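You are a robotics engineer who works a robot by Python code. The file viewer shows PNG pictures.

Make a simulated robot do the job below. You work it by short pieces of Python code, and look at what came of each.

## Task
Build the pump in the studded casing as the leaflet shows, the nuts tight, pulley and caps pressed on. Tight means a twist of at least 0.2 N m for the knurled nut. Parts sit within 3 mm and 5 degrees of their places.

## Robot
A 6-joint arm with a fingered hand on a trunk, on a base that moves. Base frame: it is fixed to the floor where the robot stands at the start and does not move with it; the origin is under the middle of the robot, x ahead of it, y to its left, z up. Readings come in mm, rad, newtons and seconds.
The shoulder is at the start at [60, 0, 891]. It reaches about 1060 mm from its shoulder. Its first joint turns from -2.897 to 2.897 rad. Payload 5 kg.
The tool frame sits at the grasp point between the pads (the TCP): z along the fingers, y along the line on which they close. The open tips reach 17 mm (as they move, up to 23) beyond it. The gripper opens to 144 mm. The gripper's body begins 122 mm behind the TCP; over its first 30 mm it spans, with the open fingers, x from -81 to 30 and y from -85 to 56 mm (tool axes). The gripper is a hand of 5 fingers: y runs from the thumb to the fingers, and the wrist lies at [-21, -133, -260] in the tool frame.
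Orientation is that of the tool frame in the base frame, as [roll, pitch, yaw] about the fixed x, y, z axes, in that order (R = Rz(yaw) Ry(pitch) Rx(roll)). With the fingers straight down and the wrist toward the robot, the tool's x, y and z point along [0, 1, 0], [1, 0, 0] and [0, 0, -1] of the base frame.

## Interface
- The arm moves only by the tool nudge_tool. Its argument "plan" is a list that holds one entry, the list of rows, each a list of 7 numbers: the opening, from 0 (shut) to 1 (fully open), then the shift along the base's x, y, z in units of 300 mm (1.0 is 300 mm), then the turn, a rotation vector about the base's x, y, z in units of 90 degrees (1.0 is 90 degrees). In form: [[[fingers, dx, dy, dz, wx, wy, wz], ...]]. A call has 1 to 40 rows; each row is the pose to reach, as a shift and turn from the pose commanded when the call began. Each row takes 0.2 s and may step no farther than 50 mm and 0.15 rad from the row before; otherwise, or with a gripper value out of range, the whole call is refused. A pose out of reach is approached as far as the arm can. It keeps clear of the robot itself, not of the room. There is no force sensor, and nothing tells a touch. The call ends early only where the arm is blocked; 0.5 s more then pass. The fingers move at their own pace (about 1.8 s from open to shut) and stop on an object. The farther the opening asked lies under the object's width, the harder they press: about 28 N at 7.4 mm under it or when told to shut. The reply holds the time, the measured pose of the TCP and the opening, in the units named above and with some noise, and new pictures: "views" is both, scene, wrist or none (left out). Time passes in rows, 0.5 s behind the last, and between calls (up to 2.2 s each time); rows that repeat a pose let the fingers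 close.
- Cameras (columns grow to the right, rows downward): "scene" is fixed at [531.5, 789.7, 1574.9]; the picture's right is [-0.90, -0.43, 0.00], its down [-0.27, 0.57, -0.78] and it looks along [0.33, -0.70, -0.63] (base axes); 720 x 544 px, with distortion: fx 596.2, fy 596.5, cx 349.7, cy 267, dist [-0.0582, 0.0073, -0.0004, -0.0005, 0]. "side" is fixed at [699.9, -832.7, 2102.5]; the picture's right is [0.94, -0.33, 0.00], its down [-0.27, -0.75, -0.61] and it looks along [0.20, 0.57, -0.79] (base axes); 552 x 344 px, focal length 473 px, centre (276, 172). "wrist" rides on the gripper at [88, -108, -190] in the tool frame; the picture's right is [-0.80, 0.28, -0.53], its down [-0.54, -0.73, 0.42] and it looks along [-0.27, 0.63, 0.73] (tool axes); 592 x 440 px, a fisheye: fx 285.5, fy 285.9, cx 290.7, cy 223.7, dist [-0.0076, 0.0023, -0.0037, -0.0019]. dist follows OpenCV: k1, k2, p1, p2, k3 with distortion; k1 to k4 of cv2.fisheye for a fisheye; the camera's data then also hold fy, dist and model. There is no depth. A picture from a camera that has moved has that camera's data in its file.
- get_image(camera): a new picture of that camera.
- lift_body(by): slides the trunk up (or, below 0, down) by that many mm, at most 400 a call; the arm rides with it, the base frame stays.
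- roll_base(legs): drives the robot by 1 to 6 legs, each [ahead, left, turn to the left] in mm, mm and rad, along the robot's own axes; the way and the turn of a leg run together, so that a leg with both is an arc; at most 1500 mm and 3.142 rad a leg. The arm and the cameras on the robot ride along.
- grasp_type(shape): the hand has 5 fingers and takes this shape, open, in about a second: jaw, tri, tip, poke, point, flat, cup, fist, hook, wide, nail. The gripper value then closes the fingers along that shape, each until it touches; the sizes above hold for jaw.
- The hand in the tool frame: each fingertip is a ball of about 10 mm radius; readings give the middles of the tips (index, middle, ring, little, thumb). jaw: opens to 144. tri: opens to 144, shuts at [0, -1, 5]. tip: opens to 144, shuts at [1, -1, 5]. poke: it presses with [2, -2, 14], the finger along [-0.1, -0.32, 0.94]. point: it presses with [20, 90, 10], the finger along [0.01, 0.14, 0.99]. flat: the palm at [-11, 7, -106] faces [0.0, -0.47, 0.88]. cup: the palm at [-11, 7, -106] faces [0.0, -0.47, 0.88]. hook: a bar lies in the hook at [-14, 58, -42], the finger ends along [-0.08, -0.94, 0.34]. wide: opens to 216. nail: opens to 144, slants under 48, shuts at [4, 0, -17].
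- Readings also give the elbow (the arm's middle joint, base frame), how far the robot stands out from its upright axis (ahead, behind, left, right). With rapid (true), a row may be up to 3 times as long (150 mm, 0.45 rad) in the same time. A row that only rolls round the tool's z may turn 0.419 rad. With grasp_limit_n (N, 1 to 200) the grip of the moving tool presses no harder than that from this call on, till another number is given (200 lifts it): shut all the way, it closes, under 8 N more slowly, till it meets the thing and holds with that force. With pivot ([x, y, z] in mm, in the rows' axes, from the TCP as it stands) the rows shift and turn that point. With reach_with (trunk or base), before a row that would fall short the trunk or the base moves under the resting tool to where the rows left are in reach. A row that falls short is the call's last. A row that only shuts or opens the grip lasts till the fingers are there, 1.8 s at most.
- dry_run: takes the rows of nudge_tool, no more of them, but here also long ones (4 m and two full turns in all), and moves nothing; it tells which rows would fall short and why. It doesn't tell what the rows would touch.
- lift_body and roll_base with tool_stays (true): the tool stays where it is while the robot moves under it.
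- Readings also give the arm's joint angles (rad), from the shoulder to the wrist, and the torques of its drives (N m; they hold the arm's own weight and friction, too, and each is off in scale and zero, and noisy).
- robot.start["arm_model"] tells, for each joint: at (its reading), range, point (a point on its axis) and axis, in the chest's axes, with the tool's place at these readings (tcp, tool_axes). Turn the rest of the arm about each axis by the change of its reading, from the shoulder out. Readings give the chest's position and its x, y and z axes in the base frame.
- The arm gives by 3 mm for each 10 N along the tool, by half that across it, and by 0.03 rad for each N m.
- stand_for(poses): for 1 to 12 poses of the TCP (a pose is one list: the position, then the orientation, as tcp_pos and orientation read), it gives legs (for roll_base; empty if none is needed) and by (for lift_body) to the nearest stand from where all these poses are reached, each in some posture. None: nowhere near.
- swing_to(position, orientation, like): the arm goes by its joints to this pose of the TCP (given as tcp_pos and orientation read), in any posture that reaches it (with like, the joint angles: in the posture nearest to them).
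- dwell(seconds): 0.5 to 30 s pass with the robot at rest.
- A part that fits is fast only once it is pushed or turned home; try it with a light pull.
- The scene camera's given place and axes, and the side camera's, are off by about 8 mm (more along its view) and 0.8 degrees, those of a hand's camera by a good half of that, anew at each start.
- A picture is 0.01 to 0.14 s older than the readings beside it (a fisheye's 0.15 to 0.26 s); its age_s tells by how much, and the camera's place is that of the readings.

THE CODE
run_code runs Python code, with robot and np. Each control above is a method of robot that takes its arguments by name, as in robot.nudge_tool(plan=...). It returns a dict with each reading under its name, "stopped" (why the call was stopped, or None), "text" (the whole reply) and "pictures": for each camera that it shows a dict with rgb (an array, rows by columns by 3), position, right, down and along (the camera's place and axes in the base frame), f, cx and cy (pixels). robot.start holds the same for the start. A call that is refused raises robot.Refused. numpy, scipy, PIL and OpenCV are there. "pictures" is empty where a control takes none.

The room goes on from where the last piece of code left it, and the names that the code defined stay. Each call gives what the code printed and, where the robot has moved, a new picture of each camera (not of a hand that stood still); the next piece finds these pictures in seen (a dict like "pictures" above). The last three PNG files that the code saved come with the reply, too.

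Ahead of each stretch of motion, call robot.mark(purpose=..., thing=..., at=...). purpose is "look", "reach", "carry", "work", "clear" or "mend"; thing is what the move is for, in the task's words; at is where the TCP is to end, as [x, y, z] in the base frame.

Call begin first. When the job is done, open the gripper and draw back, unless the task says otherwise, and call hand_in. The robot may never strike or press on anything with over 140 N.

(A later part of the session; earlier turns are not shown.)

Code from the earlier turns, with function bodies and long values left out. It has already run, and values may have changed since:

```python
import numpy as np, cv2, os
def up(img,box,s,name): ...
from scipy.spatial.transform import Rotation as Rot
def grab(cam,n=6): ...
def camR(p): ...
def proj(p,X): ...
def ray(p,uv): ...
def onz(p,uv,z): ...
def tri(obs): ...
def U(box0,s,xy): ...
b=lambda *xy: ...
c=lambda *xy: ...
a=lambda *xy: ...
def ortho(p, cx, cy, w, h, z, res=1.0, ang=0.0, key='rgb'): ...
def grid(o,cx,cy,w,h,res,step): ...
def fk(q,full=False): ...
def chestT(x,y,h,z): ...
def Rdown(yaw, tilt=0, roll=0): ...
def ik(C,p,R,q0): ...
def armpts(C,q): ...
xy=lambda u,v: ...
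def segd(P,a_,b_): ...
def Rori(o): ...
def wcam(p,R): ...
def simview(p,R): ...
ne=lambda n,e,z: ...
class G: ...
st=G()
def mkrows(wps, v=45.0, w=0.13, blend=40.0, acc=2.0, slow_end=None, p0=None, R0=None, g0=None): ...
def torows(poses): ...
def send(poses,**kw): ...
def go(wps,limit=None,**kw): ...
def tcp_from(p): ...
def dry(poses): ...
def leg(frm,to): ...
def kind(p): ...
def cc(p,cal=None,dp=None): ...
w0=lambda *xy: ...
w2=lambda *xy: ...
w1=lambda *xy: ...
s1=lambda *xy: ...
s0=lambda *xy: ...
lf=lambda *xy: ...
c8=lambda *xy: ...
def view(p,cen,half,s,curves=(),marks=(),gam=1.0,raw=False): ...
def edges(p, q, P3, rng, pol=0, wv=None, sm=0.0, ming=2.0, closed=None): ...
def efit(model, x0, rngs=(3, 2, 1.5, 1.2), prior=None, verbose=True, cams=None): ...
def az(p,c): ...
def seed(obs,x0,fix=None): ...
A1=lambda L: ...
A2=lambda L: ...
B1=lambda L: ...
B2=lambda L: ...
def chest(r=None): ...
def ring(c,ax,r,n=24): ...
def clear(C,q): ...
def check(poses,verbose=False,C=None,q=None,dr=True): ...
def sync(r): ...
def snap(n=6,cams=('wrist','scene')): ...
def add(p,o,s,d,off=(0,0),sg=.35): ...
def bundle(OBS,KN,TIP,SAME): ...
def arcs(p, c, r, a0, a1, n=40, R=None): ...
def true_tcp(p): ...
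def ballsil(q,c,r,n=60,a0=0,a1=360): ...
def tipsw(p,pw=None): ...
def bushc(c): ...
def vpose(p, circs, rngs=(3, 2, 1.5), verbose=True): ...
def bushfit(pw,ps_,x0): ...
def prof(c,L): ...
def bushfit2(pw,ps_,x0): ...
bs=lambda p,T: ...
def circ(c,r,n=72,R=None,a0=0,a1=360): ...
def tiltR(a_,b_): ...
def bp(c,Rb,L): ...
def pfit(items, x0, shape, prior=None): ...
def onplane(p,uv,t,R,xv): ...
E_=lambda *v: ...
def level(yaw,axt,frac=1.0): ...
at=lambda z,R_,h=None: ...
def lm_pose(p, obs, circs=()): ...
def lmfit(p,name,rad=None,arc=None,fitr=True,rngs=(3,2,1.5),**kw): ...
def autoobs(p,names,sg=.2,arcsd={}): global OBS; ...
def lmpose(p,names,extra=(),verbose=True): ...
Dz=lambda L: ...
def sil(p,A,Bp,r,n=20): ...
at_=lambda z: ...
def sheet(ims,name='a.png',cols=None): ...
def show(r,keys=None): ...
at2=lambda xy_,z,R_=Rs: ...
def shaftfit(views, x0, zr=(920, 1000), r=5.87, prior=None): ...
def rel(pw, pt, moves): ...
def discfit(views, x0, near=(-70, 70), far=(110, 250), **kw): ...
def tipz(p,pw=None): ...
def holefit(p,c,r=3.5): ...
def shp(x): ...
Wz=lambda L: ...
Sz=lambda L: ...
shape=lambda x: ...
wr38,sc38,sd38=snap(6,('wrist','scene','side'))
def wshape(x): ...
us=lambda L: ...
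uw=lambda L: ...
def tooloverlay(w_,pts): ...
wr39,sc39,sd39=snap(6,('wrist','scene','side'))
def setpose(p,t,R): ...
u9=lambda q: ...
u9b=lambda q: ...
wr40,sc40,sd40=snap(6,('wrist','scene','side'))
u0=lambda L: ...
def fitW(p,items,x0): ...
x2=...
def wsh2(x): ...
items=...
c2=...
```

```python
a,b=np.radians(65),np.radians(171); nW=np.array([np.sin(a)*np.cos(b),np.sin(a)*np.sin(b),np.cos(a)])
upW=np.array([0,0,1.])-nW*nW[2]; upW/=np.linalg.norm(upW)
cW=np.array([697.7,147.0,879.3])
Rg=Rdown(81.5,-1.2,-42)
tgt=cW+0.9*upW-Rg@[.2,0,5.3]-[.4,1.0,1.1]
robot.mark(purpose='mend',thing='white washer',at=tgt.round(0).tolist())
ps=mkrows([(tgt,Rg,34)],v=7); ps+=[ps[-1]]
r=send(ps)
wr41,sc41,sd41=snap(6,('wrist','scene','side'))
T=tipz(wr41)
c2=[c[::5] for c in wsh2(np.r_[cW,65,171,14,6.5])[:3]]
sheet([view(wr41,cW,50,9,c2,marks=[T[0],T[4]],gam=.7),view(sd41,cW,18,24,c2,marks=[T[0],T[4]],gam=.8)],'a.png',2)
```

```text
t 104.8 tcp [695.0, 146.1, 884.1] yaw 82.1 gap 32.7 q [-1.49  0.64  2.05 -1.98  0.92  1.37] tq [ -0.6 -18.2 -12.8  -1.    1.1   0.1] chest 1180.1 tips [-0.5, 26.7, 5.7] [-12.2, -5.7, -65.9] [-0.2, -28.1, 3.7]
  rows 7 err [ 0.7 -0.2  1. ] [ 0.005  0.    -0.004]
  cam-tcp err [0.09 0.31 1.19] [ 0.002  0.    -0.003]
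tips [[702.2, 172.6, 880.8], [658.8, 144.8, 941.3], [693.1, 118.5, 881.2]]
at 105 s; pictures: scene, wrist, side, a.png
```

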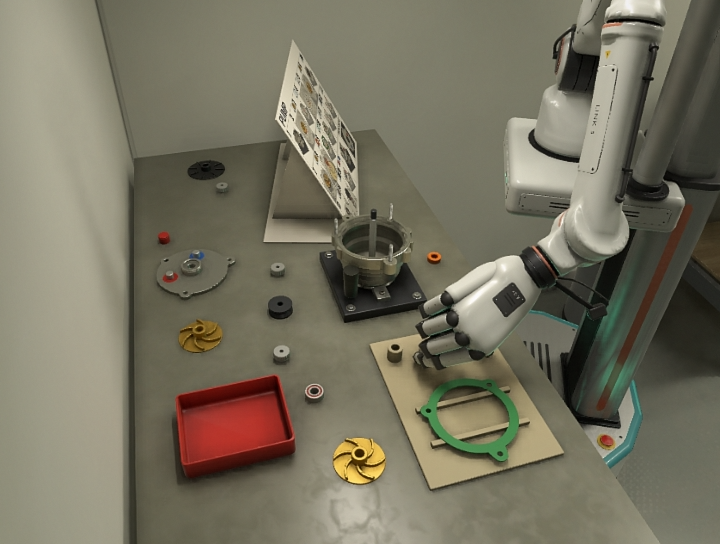

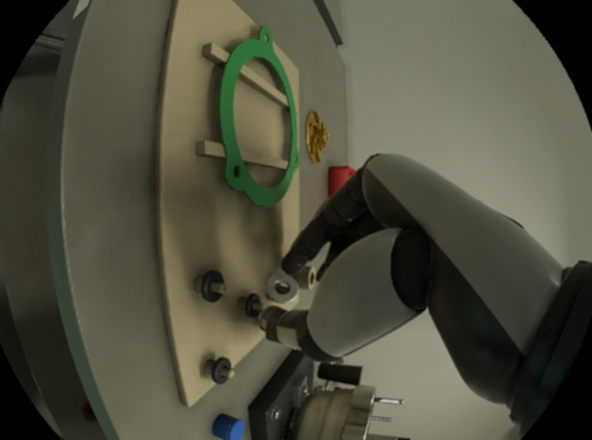

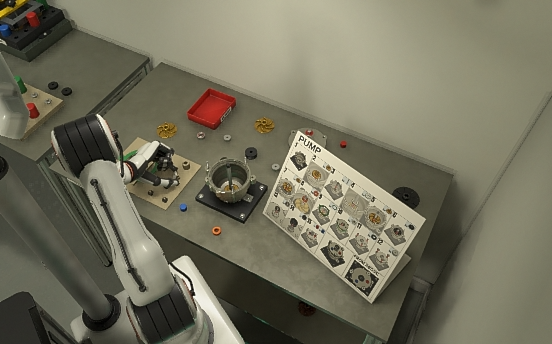

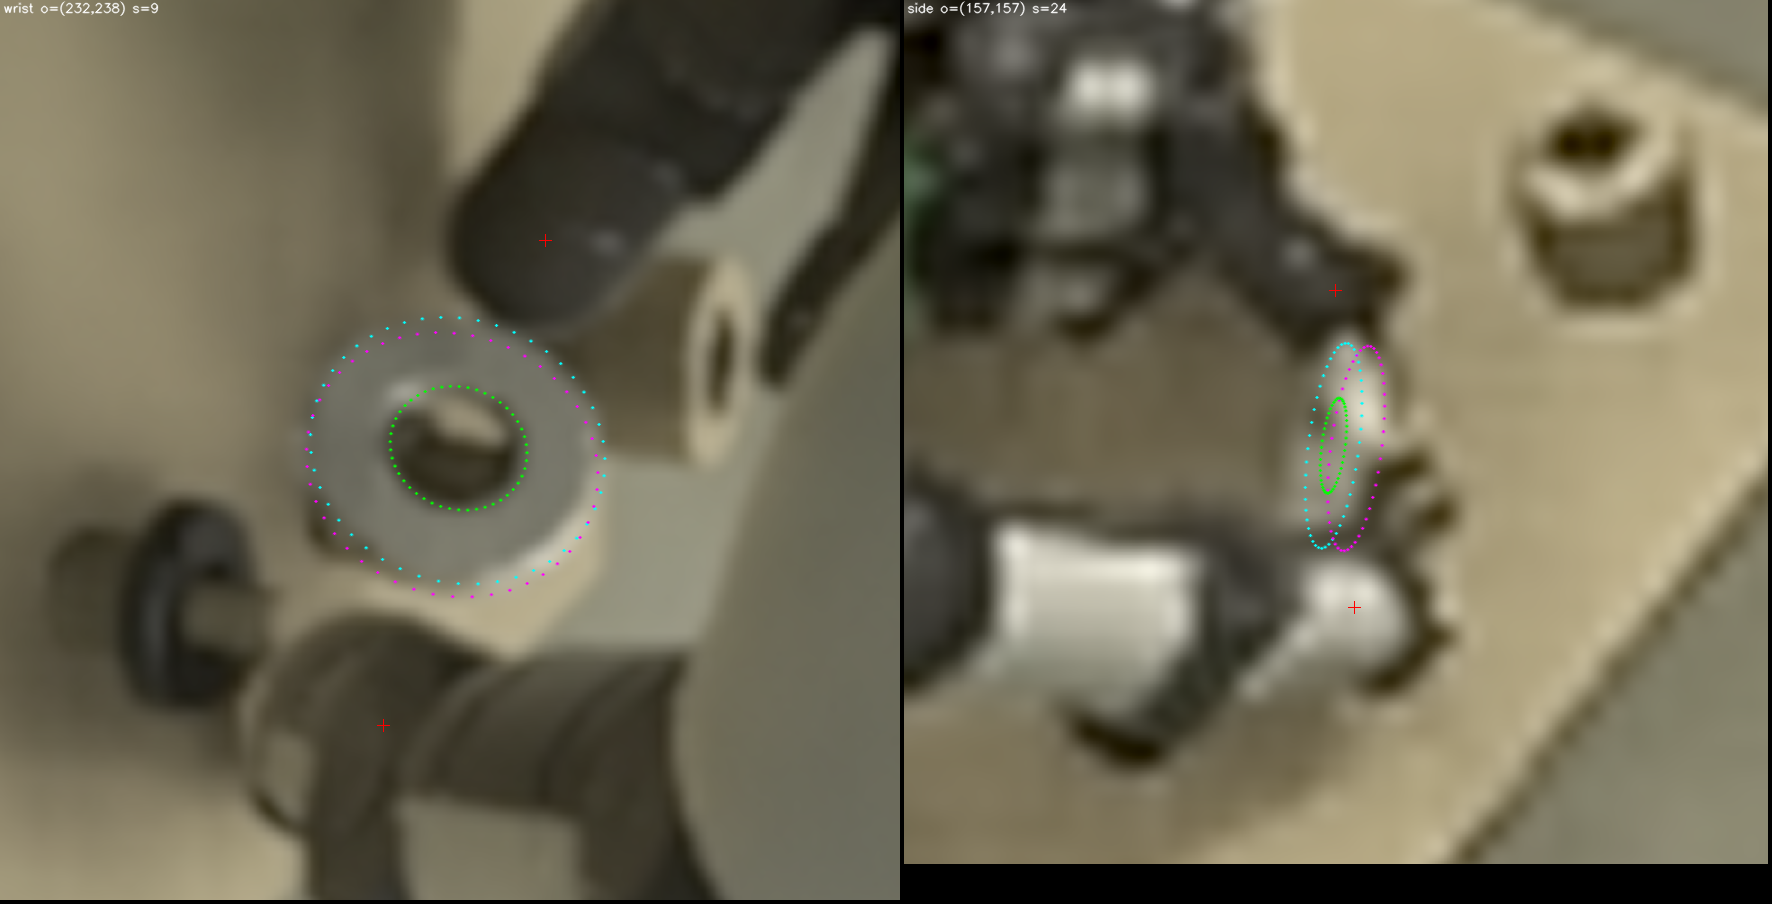

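```python
p1=st.p+[-.2,1.1,-1.0]
robot.mark(purpose='reach',thing='white washer',at=p1.round(0).tolist())
r=send([(p1,Rg,32),(p1,Rg,29),(p1,Rg,0),(p1,Rg,0),(p1,Rg,0)],grasp_limit_n=7)
wr42,sd42=snap(4,('wrist','side'))
T=tipz(wr42)
sheet([view(wr42,cW,50,9,c2,marks=[T[0],T[4]],gam=.7),view(sd42,cW,18,24,c2,marks=[T[0],T[4]],gam=.8)],'a.png',2)
```

```text
t 106.7 tcp [695.6, 146.1, 882.9] yaw 82.1 gap 21.7 q [-1.49  0.64  2.04 -1.98  0.92  1.37] tq [ -0.3 -18.2 -13.1  -1.    1.1   0.2] chest 1180.1 tips [0.8, 19.7, 5.5] [-12.2, -5.2, -78.6] [0.4, -24.6, 3.5]
  rows 5 err [ 1.5 -1.3  0.8] [ 0.005 -0.003 -0.004]
  cam-tcp err [-0.01 -0.58  1.9 ] [ 0.    -0.001 -0.002]
tips [[699.8, 166.0, 879.7], [650.1, 146.6, 950.4], [692.8, 122.2, 880.7]]
at 107 s; pictures: scene, wrist, side, a.png
```

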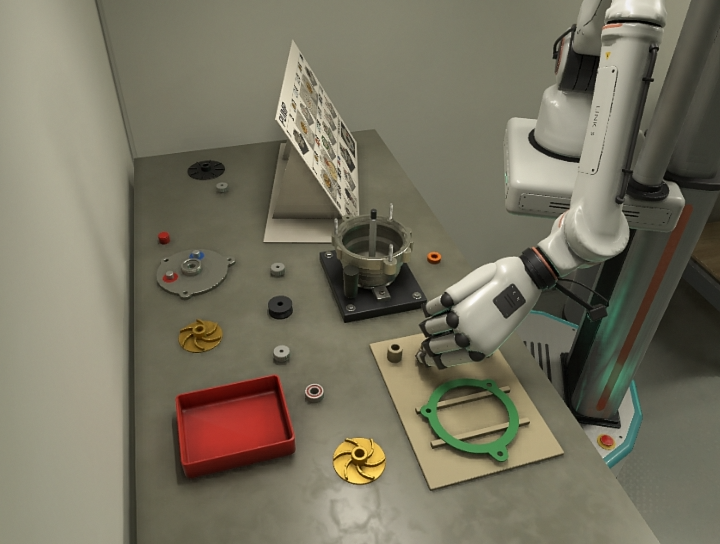

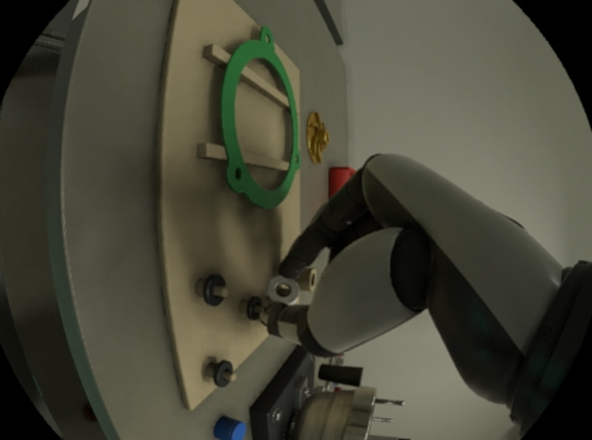

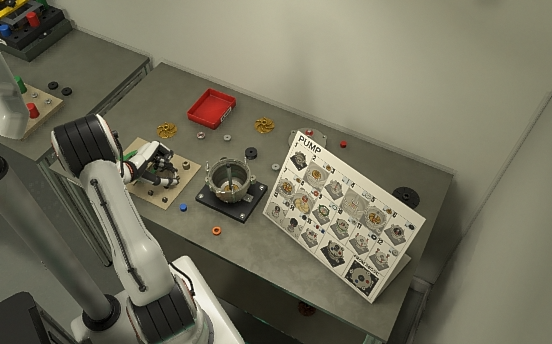

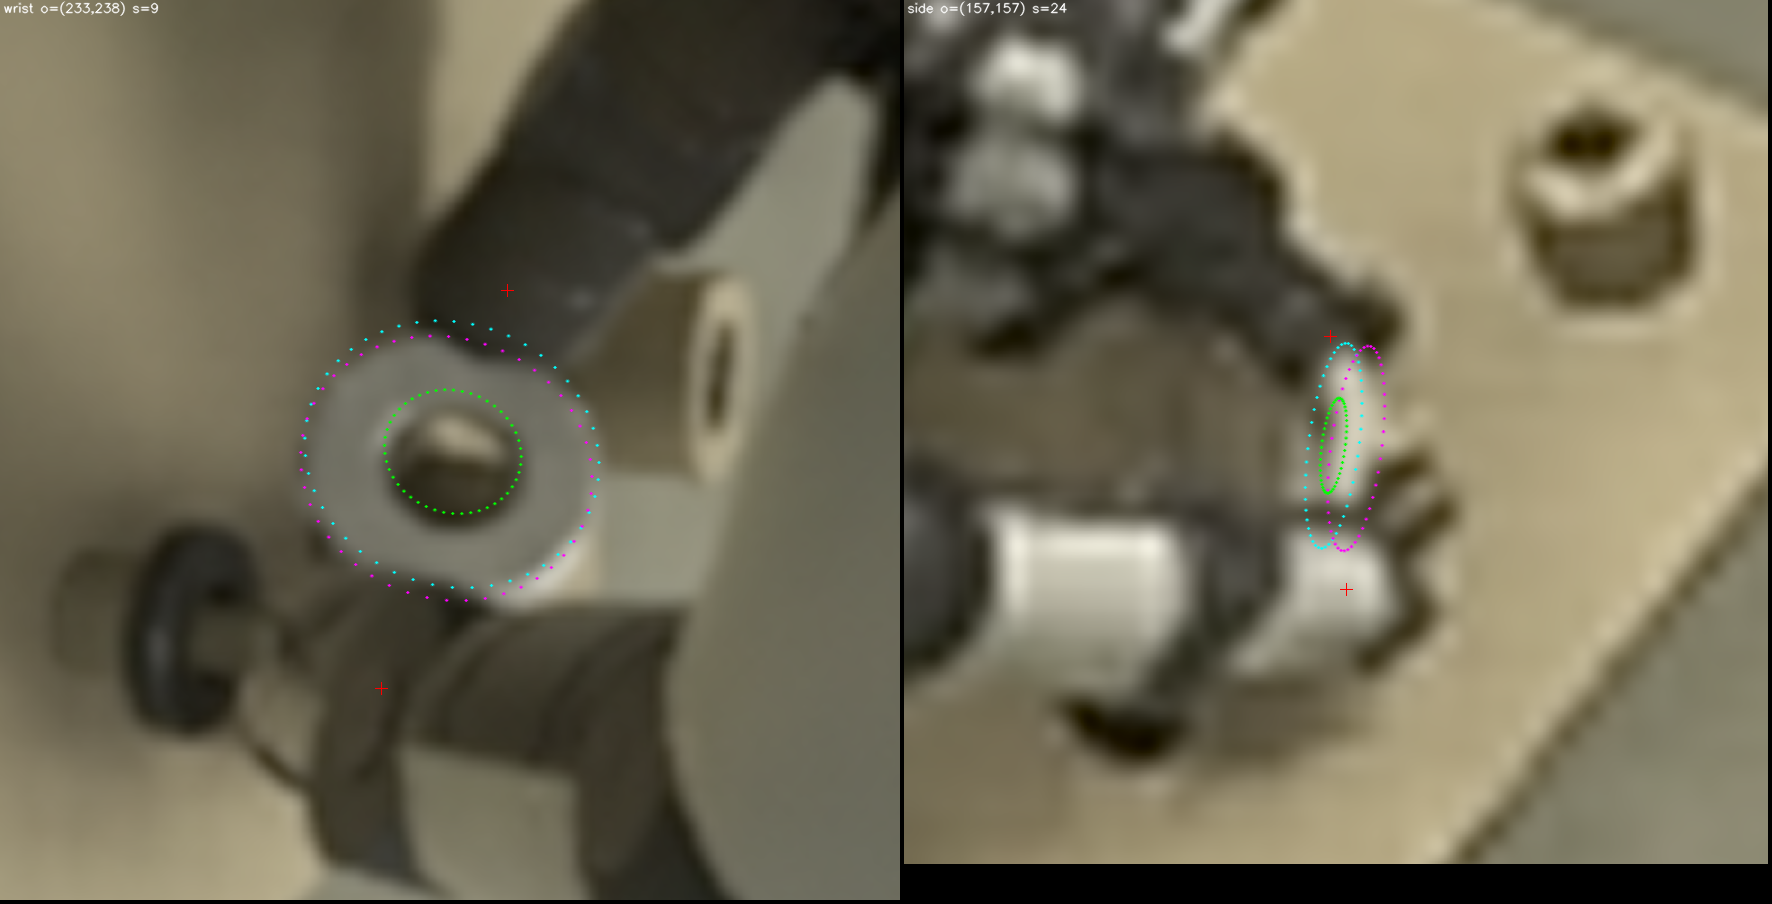

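```python
p2=st.p+[-4,.6,4.5]; p3=st.p+[-2,0,45]
robot.mark(purpose='carry',thing='white washer',at=[852,23,1035])
ps=mkrows([(p2,Rg,0),(p3,Rdown(78,-1.2,-32),0)],v=12,blend=4); ps+=[ps[-1]]
r=send(ps)
wr43,sc43,sd43=snap(6,('wrist','scene','side'))
T=tipz(wr43); m=(T[0]+T[4])/2
sheet([view(wr43,m,35,12,marks=[T[0],T[4]],gam=.7),view(sd43,m,18,24,marks=[T[0],T[4]],gam=.8)],'a.png',2)
```

```text
t 108.5 tcp [692.7, 148.7, 927.5] yaw 78.6 gap 21.7 q [-1.43  0.48  2.08 -1.78  0.74  1.33] tq [ -0.5 -17.4 -15.5  -0.9   0.8   0.1] chest 1180.1 tips [0.8, 19.7, 5.5] [-12.1, -3.4, -82.9] [0.3, -23.4, 3.4]
  rows 7 err [0.6 1.3 0.4] [ 0.003 -0.    -0.001]
  cam-tcp err [-1.22 -0.29  1.8 ] [ 0.002 -0.001  0.001]
tips [[697.0, 166.1, 924.2], [656.9, 149.0, 1005.5], [687.8, 124.0, 925.4]]
at 109 s; pictures: scene, wrist, side, a.png
```

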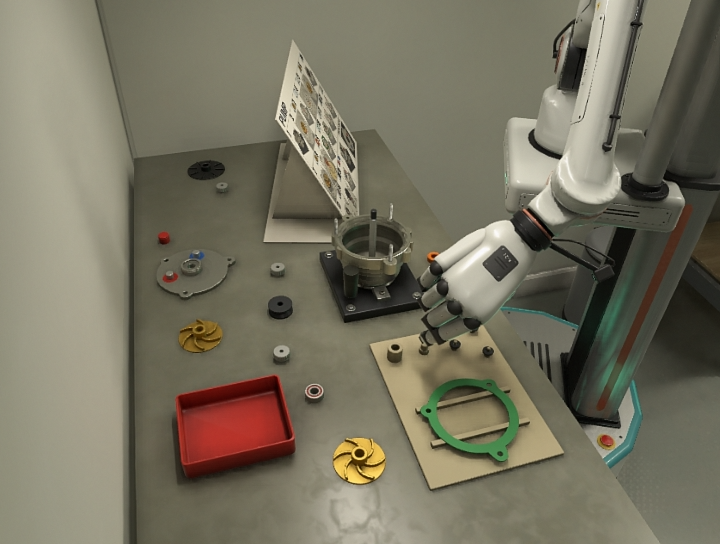

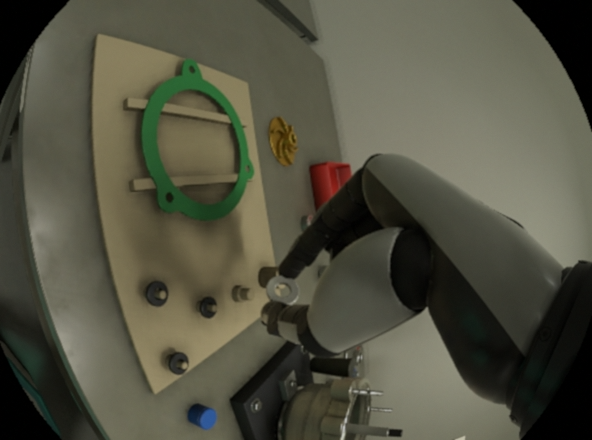

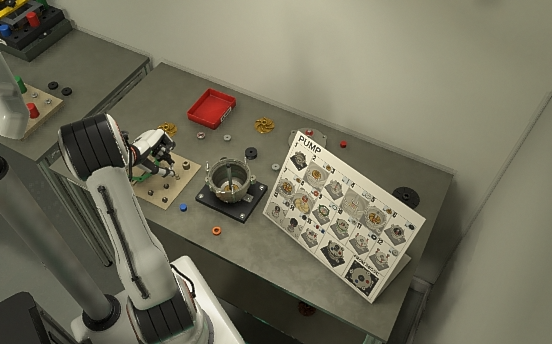

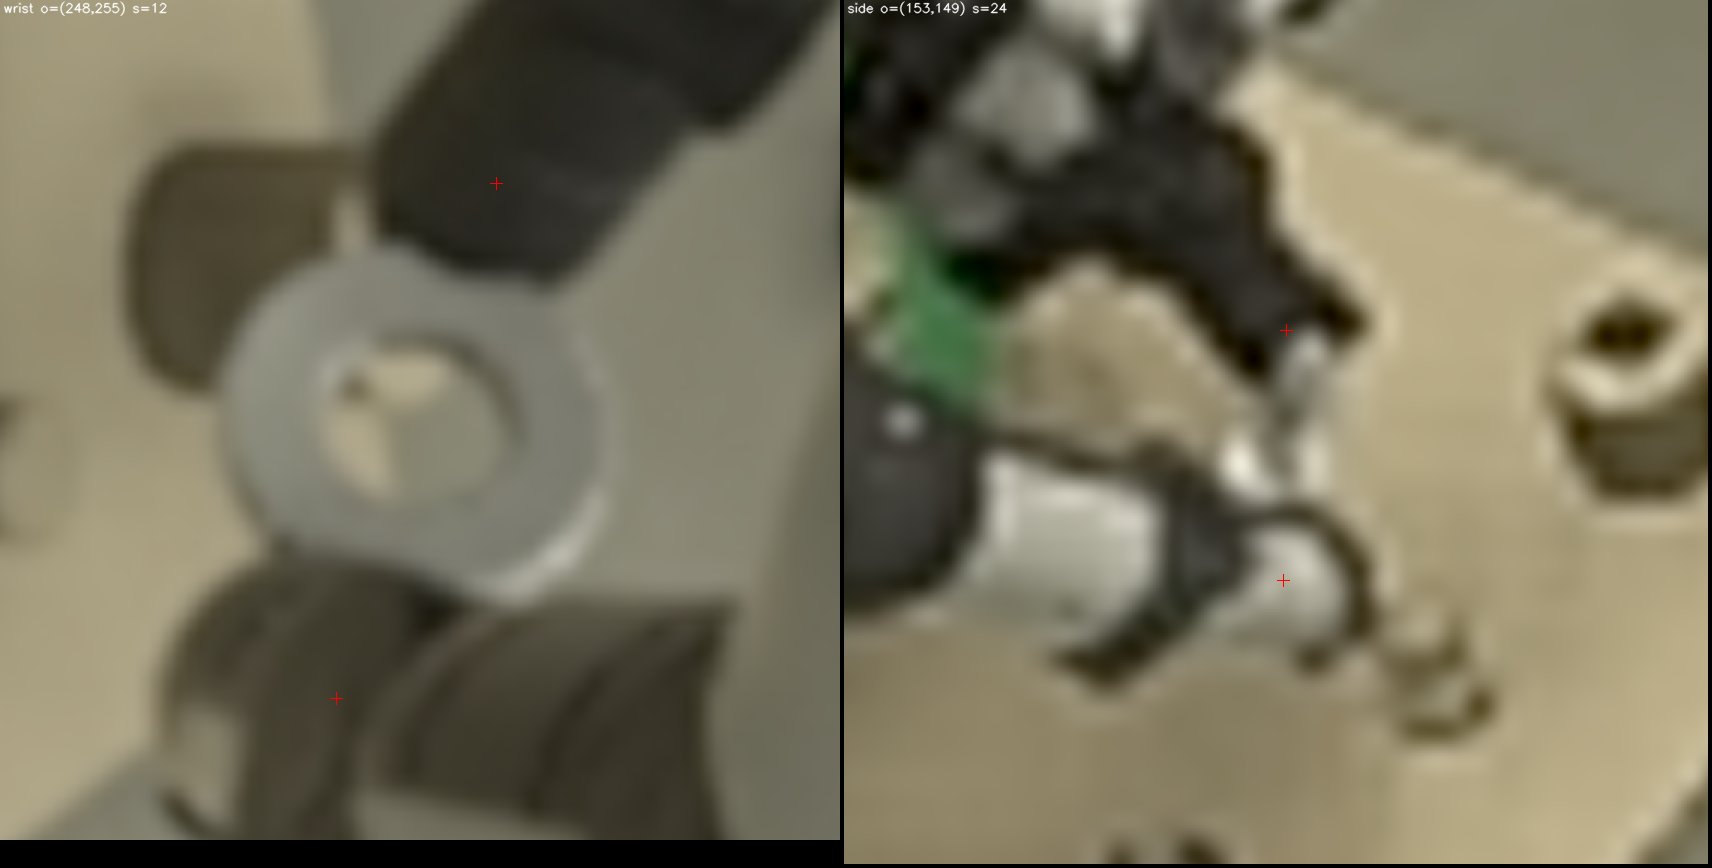

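```python
def ringT(p,x,R=14,rh=6.5,th=3.1,n=240):
    # x: centre in tool (3), normal tilt toward +x, +y (deg)
    t,Rt=true_tcp(p); nn=np.array([np.tan(np.radians(x[3])),np.tan(np.radians(x[4])),-1]); nn/=np.linalg.norm(nn)
    nw=Rt@nn; e1=np.cross(Rt[:,1],nw); e1/=np.linalg.norm(e1); M=np.stack([e1,np.cross(nw,e1),nw],1); c=t+Rt@x[:3]
    return [circ(c+nw*th/2,R,n,M),circ(c-nw*th/2,R,n,M),circ(c+nw*th/2,rh,n,M),circ(c-nw*th/2,rh,n,M)]
u0=lambda L:[U((248,255),12,q) for q in L]
items=[(wr43,0,u0([(218,420),(260,300),(370,243),(240,510),(595,345),(615,420)])),(wr43,1,u0([(603,520),(560,580),(515,605)])),(wr43,2,u0([(415,335),(490,358),(525,425),(490,492),(415,517),(345,485),(315,410)]))]
xh=pfit(items,[.5,-1.5,4.8,23,0],lambda x:ringT(wr43,x),prior=np.array([1,1,1,8,4]))
c2=[c[::5] for c in ringT(wr43,xh)]
sheet([view(wr43,m,28,14,c2,gam=.7),view(sd43,m,14,28,c2,gam=.8)],'a.png',2)
nT=np.array([np.tan(np.radians(xh[3])),np.tan(np.radians(xh[4])),-1]); nT/=np.linalg.norm(nT)
for yw in (60,40,20,5,-10):
    R_=level(yw,-nT) if False else None
print(level(20,nT)@nT, level(20,-nT)@nT)
```

```text
pfit [ 0.81 -2.3   4.04 24.97 -8.44] res [ 0.   0.4 -0.  -0.  -0.1 -0.3  0.4  0.3 -0.2  0.2  0.7  1.   0.3  0.2  0.4  1.   0.1 -0.2 -0.2  0.1 -0.6]
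[ 0. -0.  1.] [-0.482  0.624  0.614]
at 109 s; pictures: a.png
```

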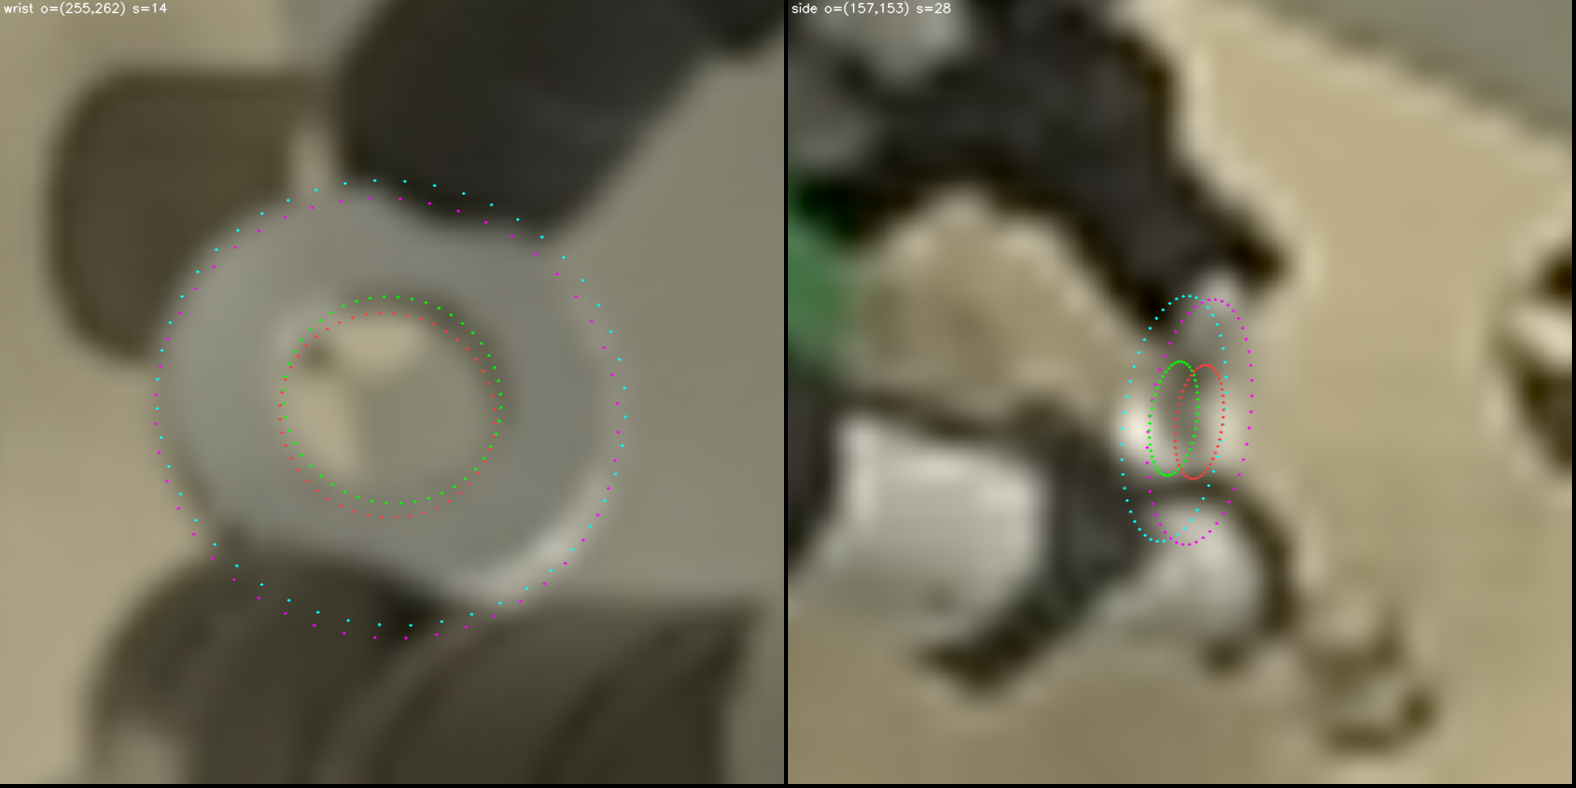

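```python
def nvec(ax,ay): v=np.array([np.tan(np.radians(ax)),np.tan(np.radians(ay)),-1]); return v/np.linalg.norm(v)
Rp=level(22,nvec(25,-5)); hT=np.array([.7,-2.2,4.4])
pH=np.r_[852.5,23.0,1031]-Rp@hT-[.8,0,.8]
ps=mkrows([([735,115,1045],Rdown(55,0,-5),0),(pH+[0,0,14],Rp,0),(pH,Rp,0)],v=35,blend=[60,12],slow_end=(12,8)); ps+=[ps[-1]]
q=check(ps,verbose=True)
```

```text
[694. 146. 933.] [-1.42  0.46  2.08 -1.74  0.72  1.32] 0.0 (387, 293, 394)
    [700. 141. 950.] [-1.38  0.4   2.1  -1.65  0.68  1.3 ] 0.0 (382, 284, 388)
    [709. 135. 973.] [-1.34  0.32  2.11 -1.51  0.64  1.25] 0.0 (374, 273, 380)
    [717. 128. 996.] [-1.29  0.25  2.12 -1.35  0.6   1.18] 0.0 (366, 262, 373)
    [ 728.  121. 1015.] [-1.23  0.19  2.13 -1.2   0.56  1.12] 0.0 (354, 248, 367)
    [ 740.  111. 1030.] [-1.18  0.13  2.15 -1.08  0.53  1.09] 0.0 (339, 230, 361)
    [ 755.  100. 1040.] [-1.11  0.08  2.18 -0.97  0.48  1.09] 0.0 (320, 209, 357)
    [ 771.   87. 1045.] [-1.04  0.04  2.22 -0.89  0.42  1.1 ] 0.0 (300, 185, 354)
    [ 789.   73. 1046.] [-0.97 -0.    2.27 -0.81  0.35  1.13] 0.0 (279, 159, 351)
    [ 808.   58. 1047.] [-0.89 -0.03  2.31 -0.71  0.28  1.12] 0.0 (260, 133, 350)
    [ 827.   44. 1047.] [-0.81 -0.05  2.35 -0.53  0.22  1.04] 0.0 (243, 109, 349)
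    [ 842.   32. 1047.] [-0.74 -0.07  2.38 -0.29  0.17  0.87] 0.0 (232, 90, 349)
    [ 851.   25. 1047.] [-0.7  -0.07  2.39 -0.07  0.15  0.7 ] 0.0 (225, 79, 349)
    [ 855.   22. 1041.] [-0.68 -0.06  2.4   0.04  0.12  0.61] 0.0 (220, 73, 349)
    [ 855.   22. 1036.] [-0.68 -0.05  2.41  0.06  0.1   0.6 ] 0.0 (217, 70, 349)
    [ 855.   22. 1034.] [-0.68 -0.04  2.41  0.07  0.1   0.59] 0.0 (216, 69, 349)
    [ 855.   22. 1034.] [-0.68 -0.04  2.41  0.07  0.1   0.59] 0.0 (216, 69, 349)
n 17 min clear [216  69 349] max dq 0.24 min|q6| 0.1 q end [-0.68 -0.04  0.    2.41  0.07  0.1   0.59]
every row is in reach
at 109 s; pictures: scene, wrist, side
```

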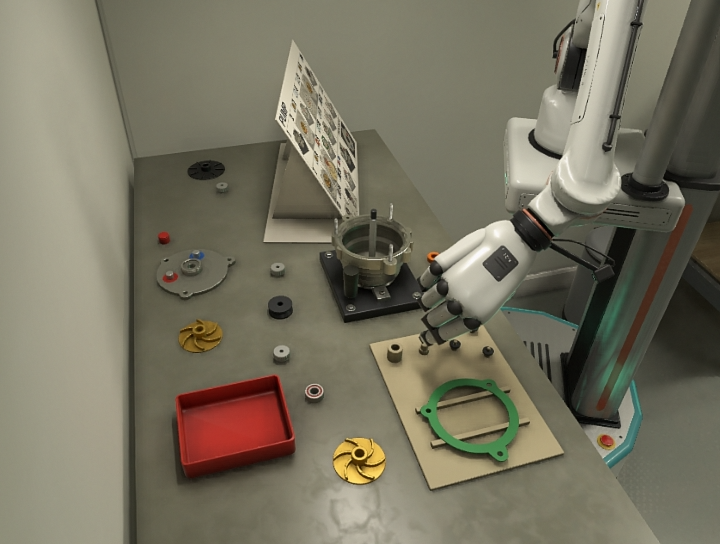

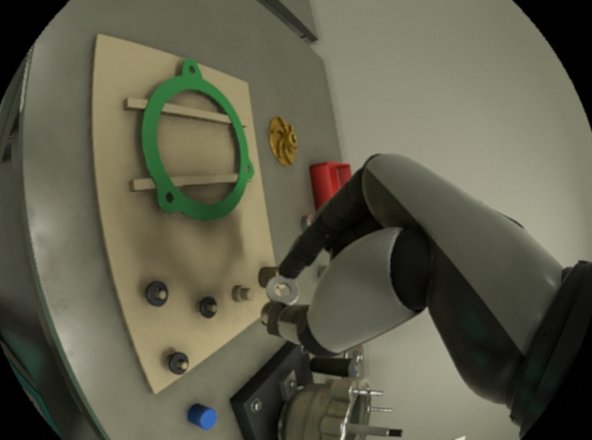

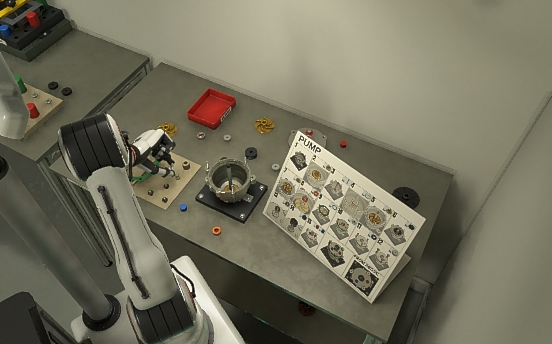

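```python
for yw in (5,-5,-15):
    Rp=level(yw,nvec(25,-5)); pH=np.r_[852.5,23.0,1031]-Rp@hT-[.8,0,.8]
    ps=mkrows([([735,115,1045],Rdown(35,0,-5),0),(pH+[0,0,14],Rp,0),(pH,Rp,0)],v=35,blend=[60,12],slow_end=(12,8)); ps+=[ps[-1]]
    q=check(ps+[(pH-[0,0,20],Rp,0),(pH-[0,0,40],Rp,0)],dr=False)
```

```text
n 20 min clear [223  65 359] max dq 0.22 min|q6| 0.32 q end [-0.84  0.04  0.    2.45 -1.62  0.32  2.52]
n 21 min clear [237  73 366] max dq 0.14 min|q6| 0.5 q end [-0.92  0.06  0.    2.42 -1.5   0.5   2.52]
n 22 min clear [249  76 368] max dq 0.13 min|q6| 0.68 q end [-1.    0.09  0.    2.38 -1.41  0.68  2.54]
at 109 s; pictures: none, as the robot has not moved
```

```python
Rp=level(0,nvec(25,-5)); pH=np.r_[852.5,23.0,1031]-Rp@hT-[.8,0,.8]
ps=mkrows([([735,115,1045],Rdown(35,0,-5),0),(pH+[0,0,14],Rp,0),(pH,Rp,0)],v=35,blend=[60,12],slow_end=(12,8)); ps+=[ps[-1]]
robot.mark(purpose='carry',thing='white washer',at=pH.round(0).tolist())
r=send(ps)
wr44,sc44,sd44=snap(6,('wrist','scene','side'))
T=tipz(wr44); m=(T[0]+T[4])/2
xh2=np.r_[hT,25,-5]
SH=[circ([852.5,23,1019.5],4.75,24),circ([852.5,23,1004.5],6,24)]
c2=[c[::6] for c in ringT(wr44,xh2)[:3]]+SH
sheet([view(wr44,m,36,12,gam=.8),view(sc44,m-[0,0,8],24,18,gam=.8),view(wr44,m,36,12,c2,gam=.8),view(sc44,m-[0,0,8],24,18,c2,gam=.8)],'a.png',2)
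```

```text
t 112.6 tcp [854.7, 19.7, 1033.2] yaw 0.7 gap 21.6 q [-0.88 -0.05  2.41 -1.26  0.46  2.18] tq [  0.4 -10.5 -17.9  -0.8  -0.3   0. ] chest 1179.9 tips [0.8, 19.7, 5.5] [-12.1, -3.4, -82.9] [0.3, -23.4, 3.4]
  rows 19 err [ 0.5 -0.9 -0.5] [-0.003  0.    -0.004]
  cam-tcp err [ 0.64 -0.34  1.35] [-0.001 -0.002  0.   ]
tips [[874.1, 23.6, 1028.9], [857.7, -25.7, 1105.2], [831.3, 21.5, 1033.9]]
at 113 s; pictures: scene, wrist, side, a.png
```

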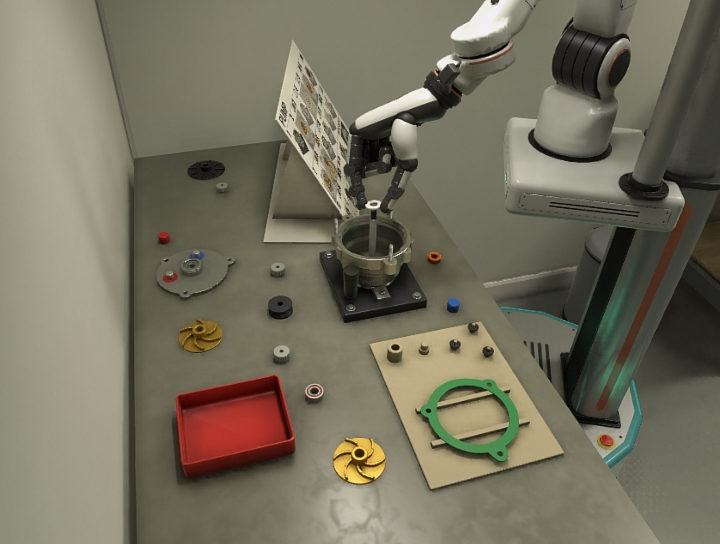

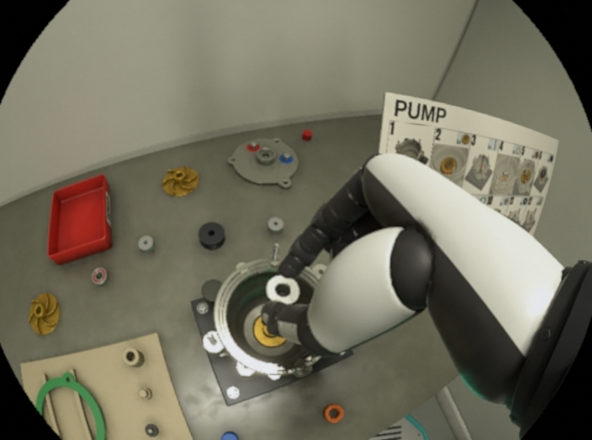

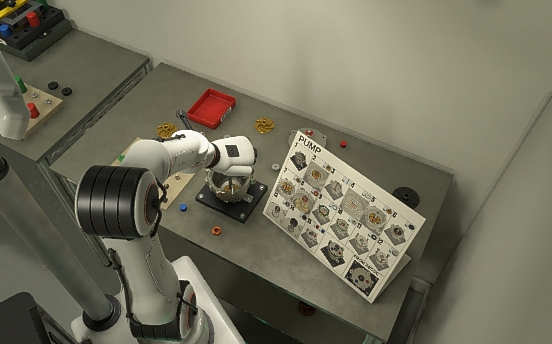

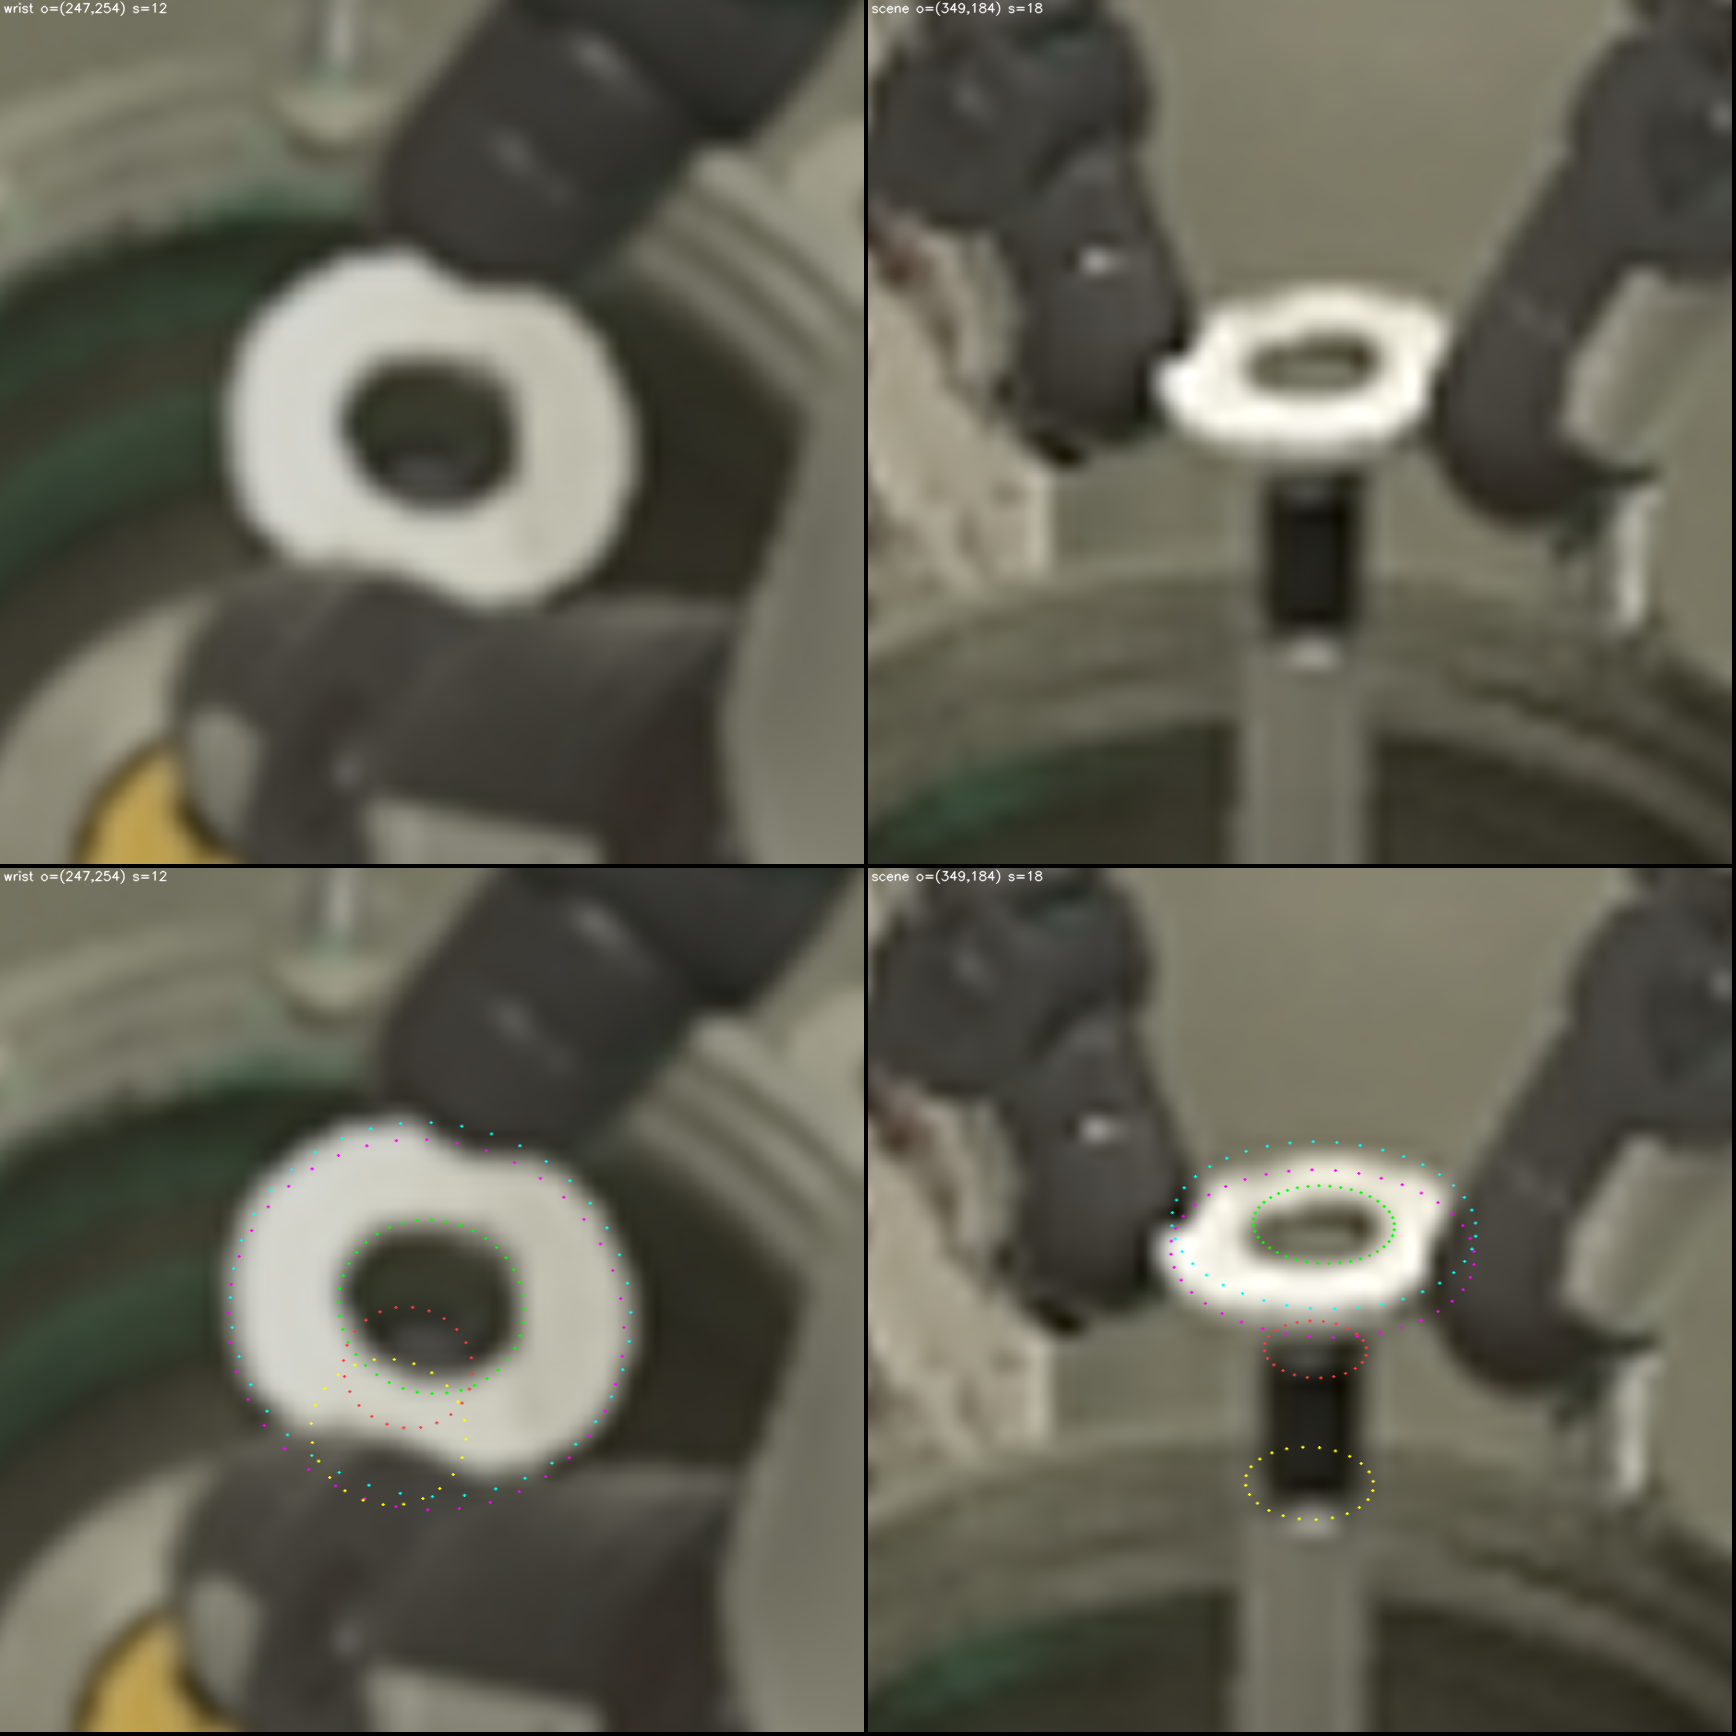

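```python
lmpose(wr44,['nutA','nutB','pulley','bear','bolt2','bolt3'])
uw=lambda L:[U((247,254),12,q) for q in L]; us=lambda L:[U((349,184),18,(q[0]-868,q[1])) for q in L]
items=[(wr44,0,uw([(224,420),(262,300),(370,250),(250,520),(605,345),(638,450)])),(wr44,1,uw([(610,555),(550,597)])),(wr44,2,uw([(420,350),(500,370),(522,440),(500,492),(440,516),(365,485),(338,415)])),
       (sc44,0,us([(1330,287),(1420,303),(1225,312)])),(sc44,1,us([(1310,463),(1210,440),(1400,437)])),(sc44,2,us([(1243,372),(1385,357),(1310,397),(1320,331)]))]
xh=pfit(items,xh2,lambda x:ringT(wr44,x,14.2,6.2),prior=np.array([1.5,1.5,1.5,8,5]))
t,R=true_tcp(wr44); c=t+R@xh[:3]; print('centre',c.round(2),'n',(R@nvec(*xh[3:])).round(3))
print('tri',tri([(wr44,uw([(431,433)])[0]),(sc44,us([(1314,364)])[0])]) if True else '')
c2=[c_[::6] for c_ in ringT(wr44,xh)[:3]]+SH
sheet([view(wr44,m,30,14,c2,gam=.6),view(sc44,m-[0,0,8],20,21,c2,gam=.8)],'a.png',2)
```

```text
dp [ 1.19  0.87 -0.41 -0.28 -0.59 -2.04] res [-0.   0.  -0.   0.1 -0.  -0.   0.3  0.  -0.  -0.  -0.  -0.2] true-cmd [1.84 0.53 0.94]
pfit [ 1.13 -2.08  3.96 22.11 -3.07] res [ 0.3  1.   0.1  0.4  0.3  0.5  1.  -0.4 -0.   0.8  0.2  0.2  0.1  0.1  0.5 -0.3  0.2 -1.2 -0.  -0.3 -0.6  0.2  0.7  0.4 -0.4  0.1  0.  -0.1 -0.1  0.1]
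centre [ 853.72   23.73 1031.7 ] n [ 0.028 -0.049  0.998]
tri (array([ 850.556,   24.654, 1036.125]), [array([ 0.8, -3.5]), array([1.6, 0.8])])
at 113 s; pictures: a.png
```

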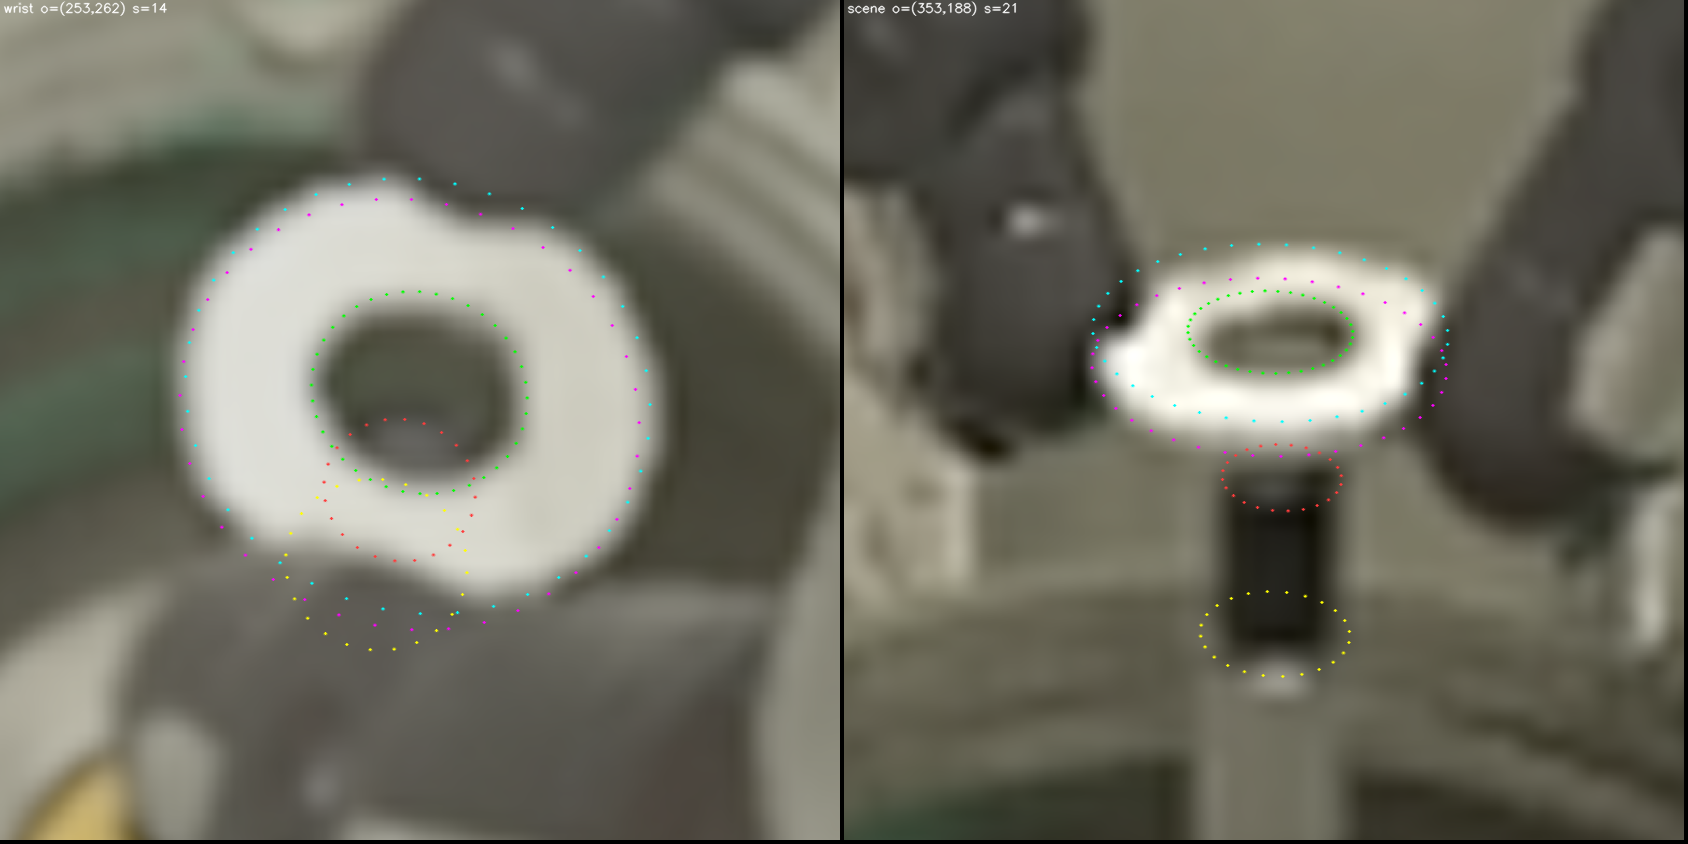

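```python
def relmove(held_world,to,rotvec=(0,0,0),p=None):
    # returns commanded pose that brings the held point (now at held_world) to 'to', turned by rotvec about it
    t,R=true_tcp(p); D=Rot.from_rotvec(rotvec).as_matrix(); d=np.array(held_world)-t
    return st.p+(np.array(to)-held_world)+d-D@d, D@st.R
n_=np.array([.045,-.049,1]); rv=np.cross(n_,[0,0,1.])
c0=np.array([853.3,23.6,1031.7])
pA,RA=relmove(c0,[852.5,23.0,1024],rv,wr44); pB=pA-[0,0,13]
robot.mark(purpose='carry',thing='white washer',at=(pB-[0,0,20]).round(0).tolist())
ps=mkrows([(pA,RA,0),(pB,RA,0)],v=4.5,blend=2,acc=1); ps+=[ps[-1]]
r=send(ps)
wr45,sc45=snap(6,('wrist','scene'))
lmpose(wr45,['nutA','nutB','pulley','bear','bolt2','bolt3'])
T=tipz(wr45); m=(T[0]+T[4])/2
c2=[c_[::6] for c_ in ringT(wr45,xh)[:3]]+SH
sheet([view(wr45,m,30,14,gam=.6),view(sc45,m,20,21,gam=.8),view(wr45,m,30,14,c2,gam=.6),view(sc45,m,20,21,c2,gam=.8)],'a.png',2)
```

```text
t 114.1 tcp [855.3, 18.8, 1013.6] yaw 0.6 gap 20.2 q [-0.92  0.01  2.41 -1.4   0.51  2.3 ] tq [ -0.8 -11.6 -17.   -1.    0.1  -0.1] chest 1179.9 tips [1.2, 21.2, 5.8] [-12.3, -2.6, -84.7] [2.7, -22.2, 4.2]
  rows 7 err [ 2.  -1.3  0.4] [ 0.005  0.005 -0.004]
  cam-tcp err [ 0.54 -0.79  0.29] [ 0.004  0.005 -0.001]
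dp [ 0.89  0.7  -0.02  0.58 -0.34  0.83] res [ 0.  -0.1 -0.2  0.1 -0.   0.   0.1  0.   0.1  0.1 -0.1 -0.3] true-cmd [ 1.44 -0.09  0.27]
tips [[875.7, 23.6, 1007.8], [855.7, -23.6, 1087.2], [832.4, 23.8, 1011.5]]
at 114 s; pictures: scene, wrist, side, a.png
```

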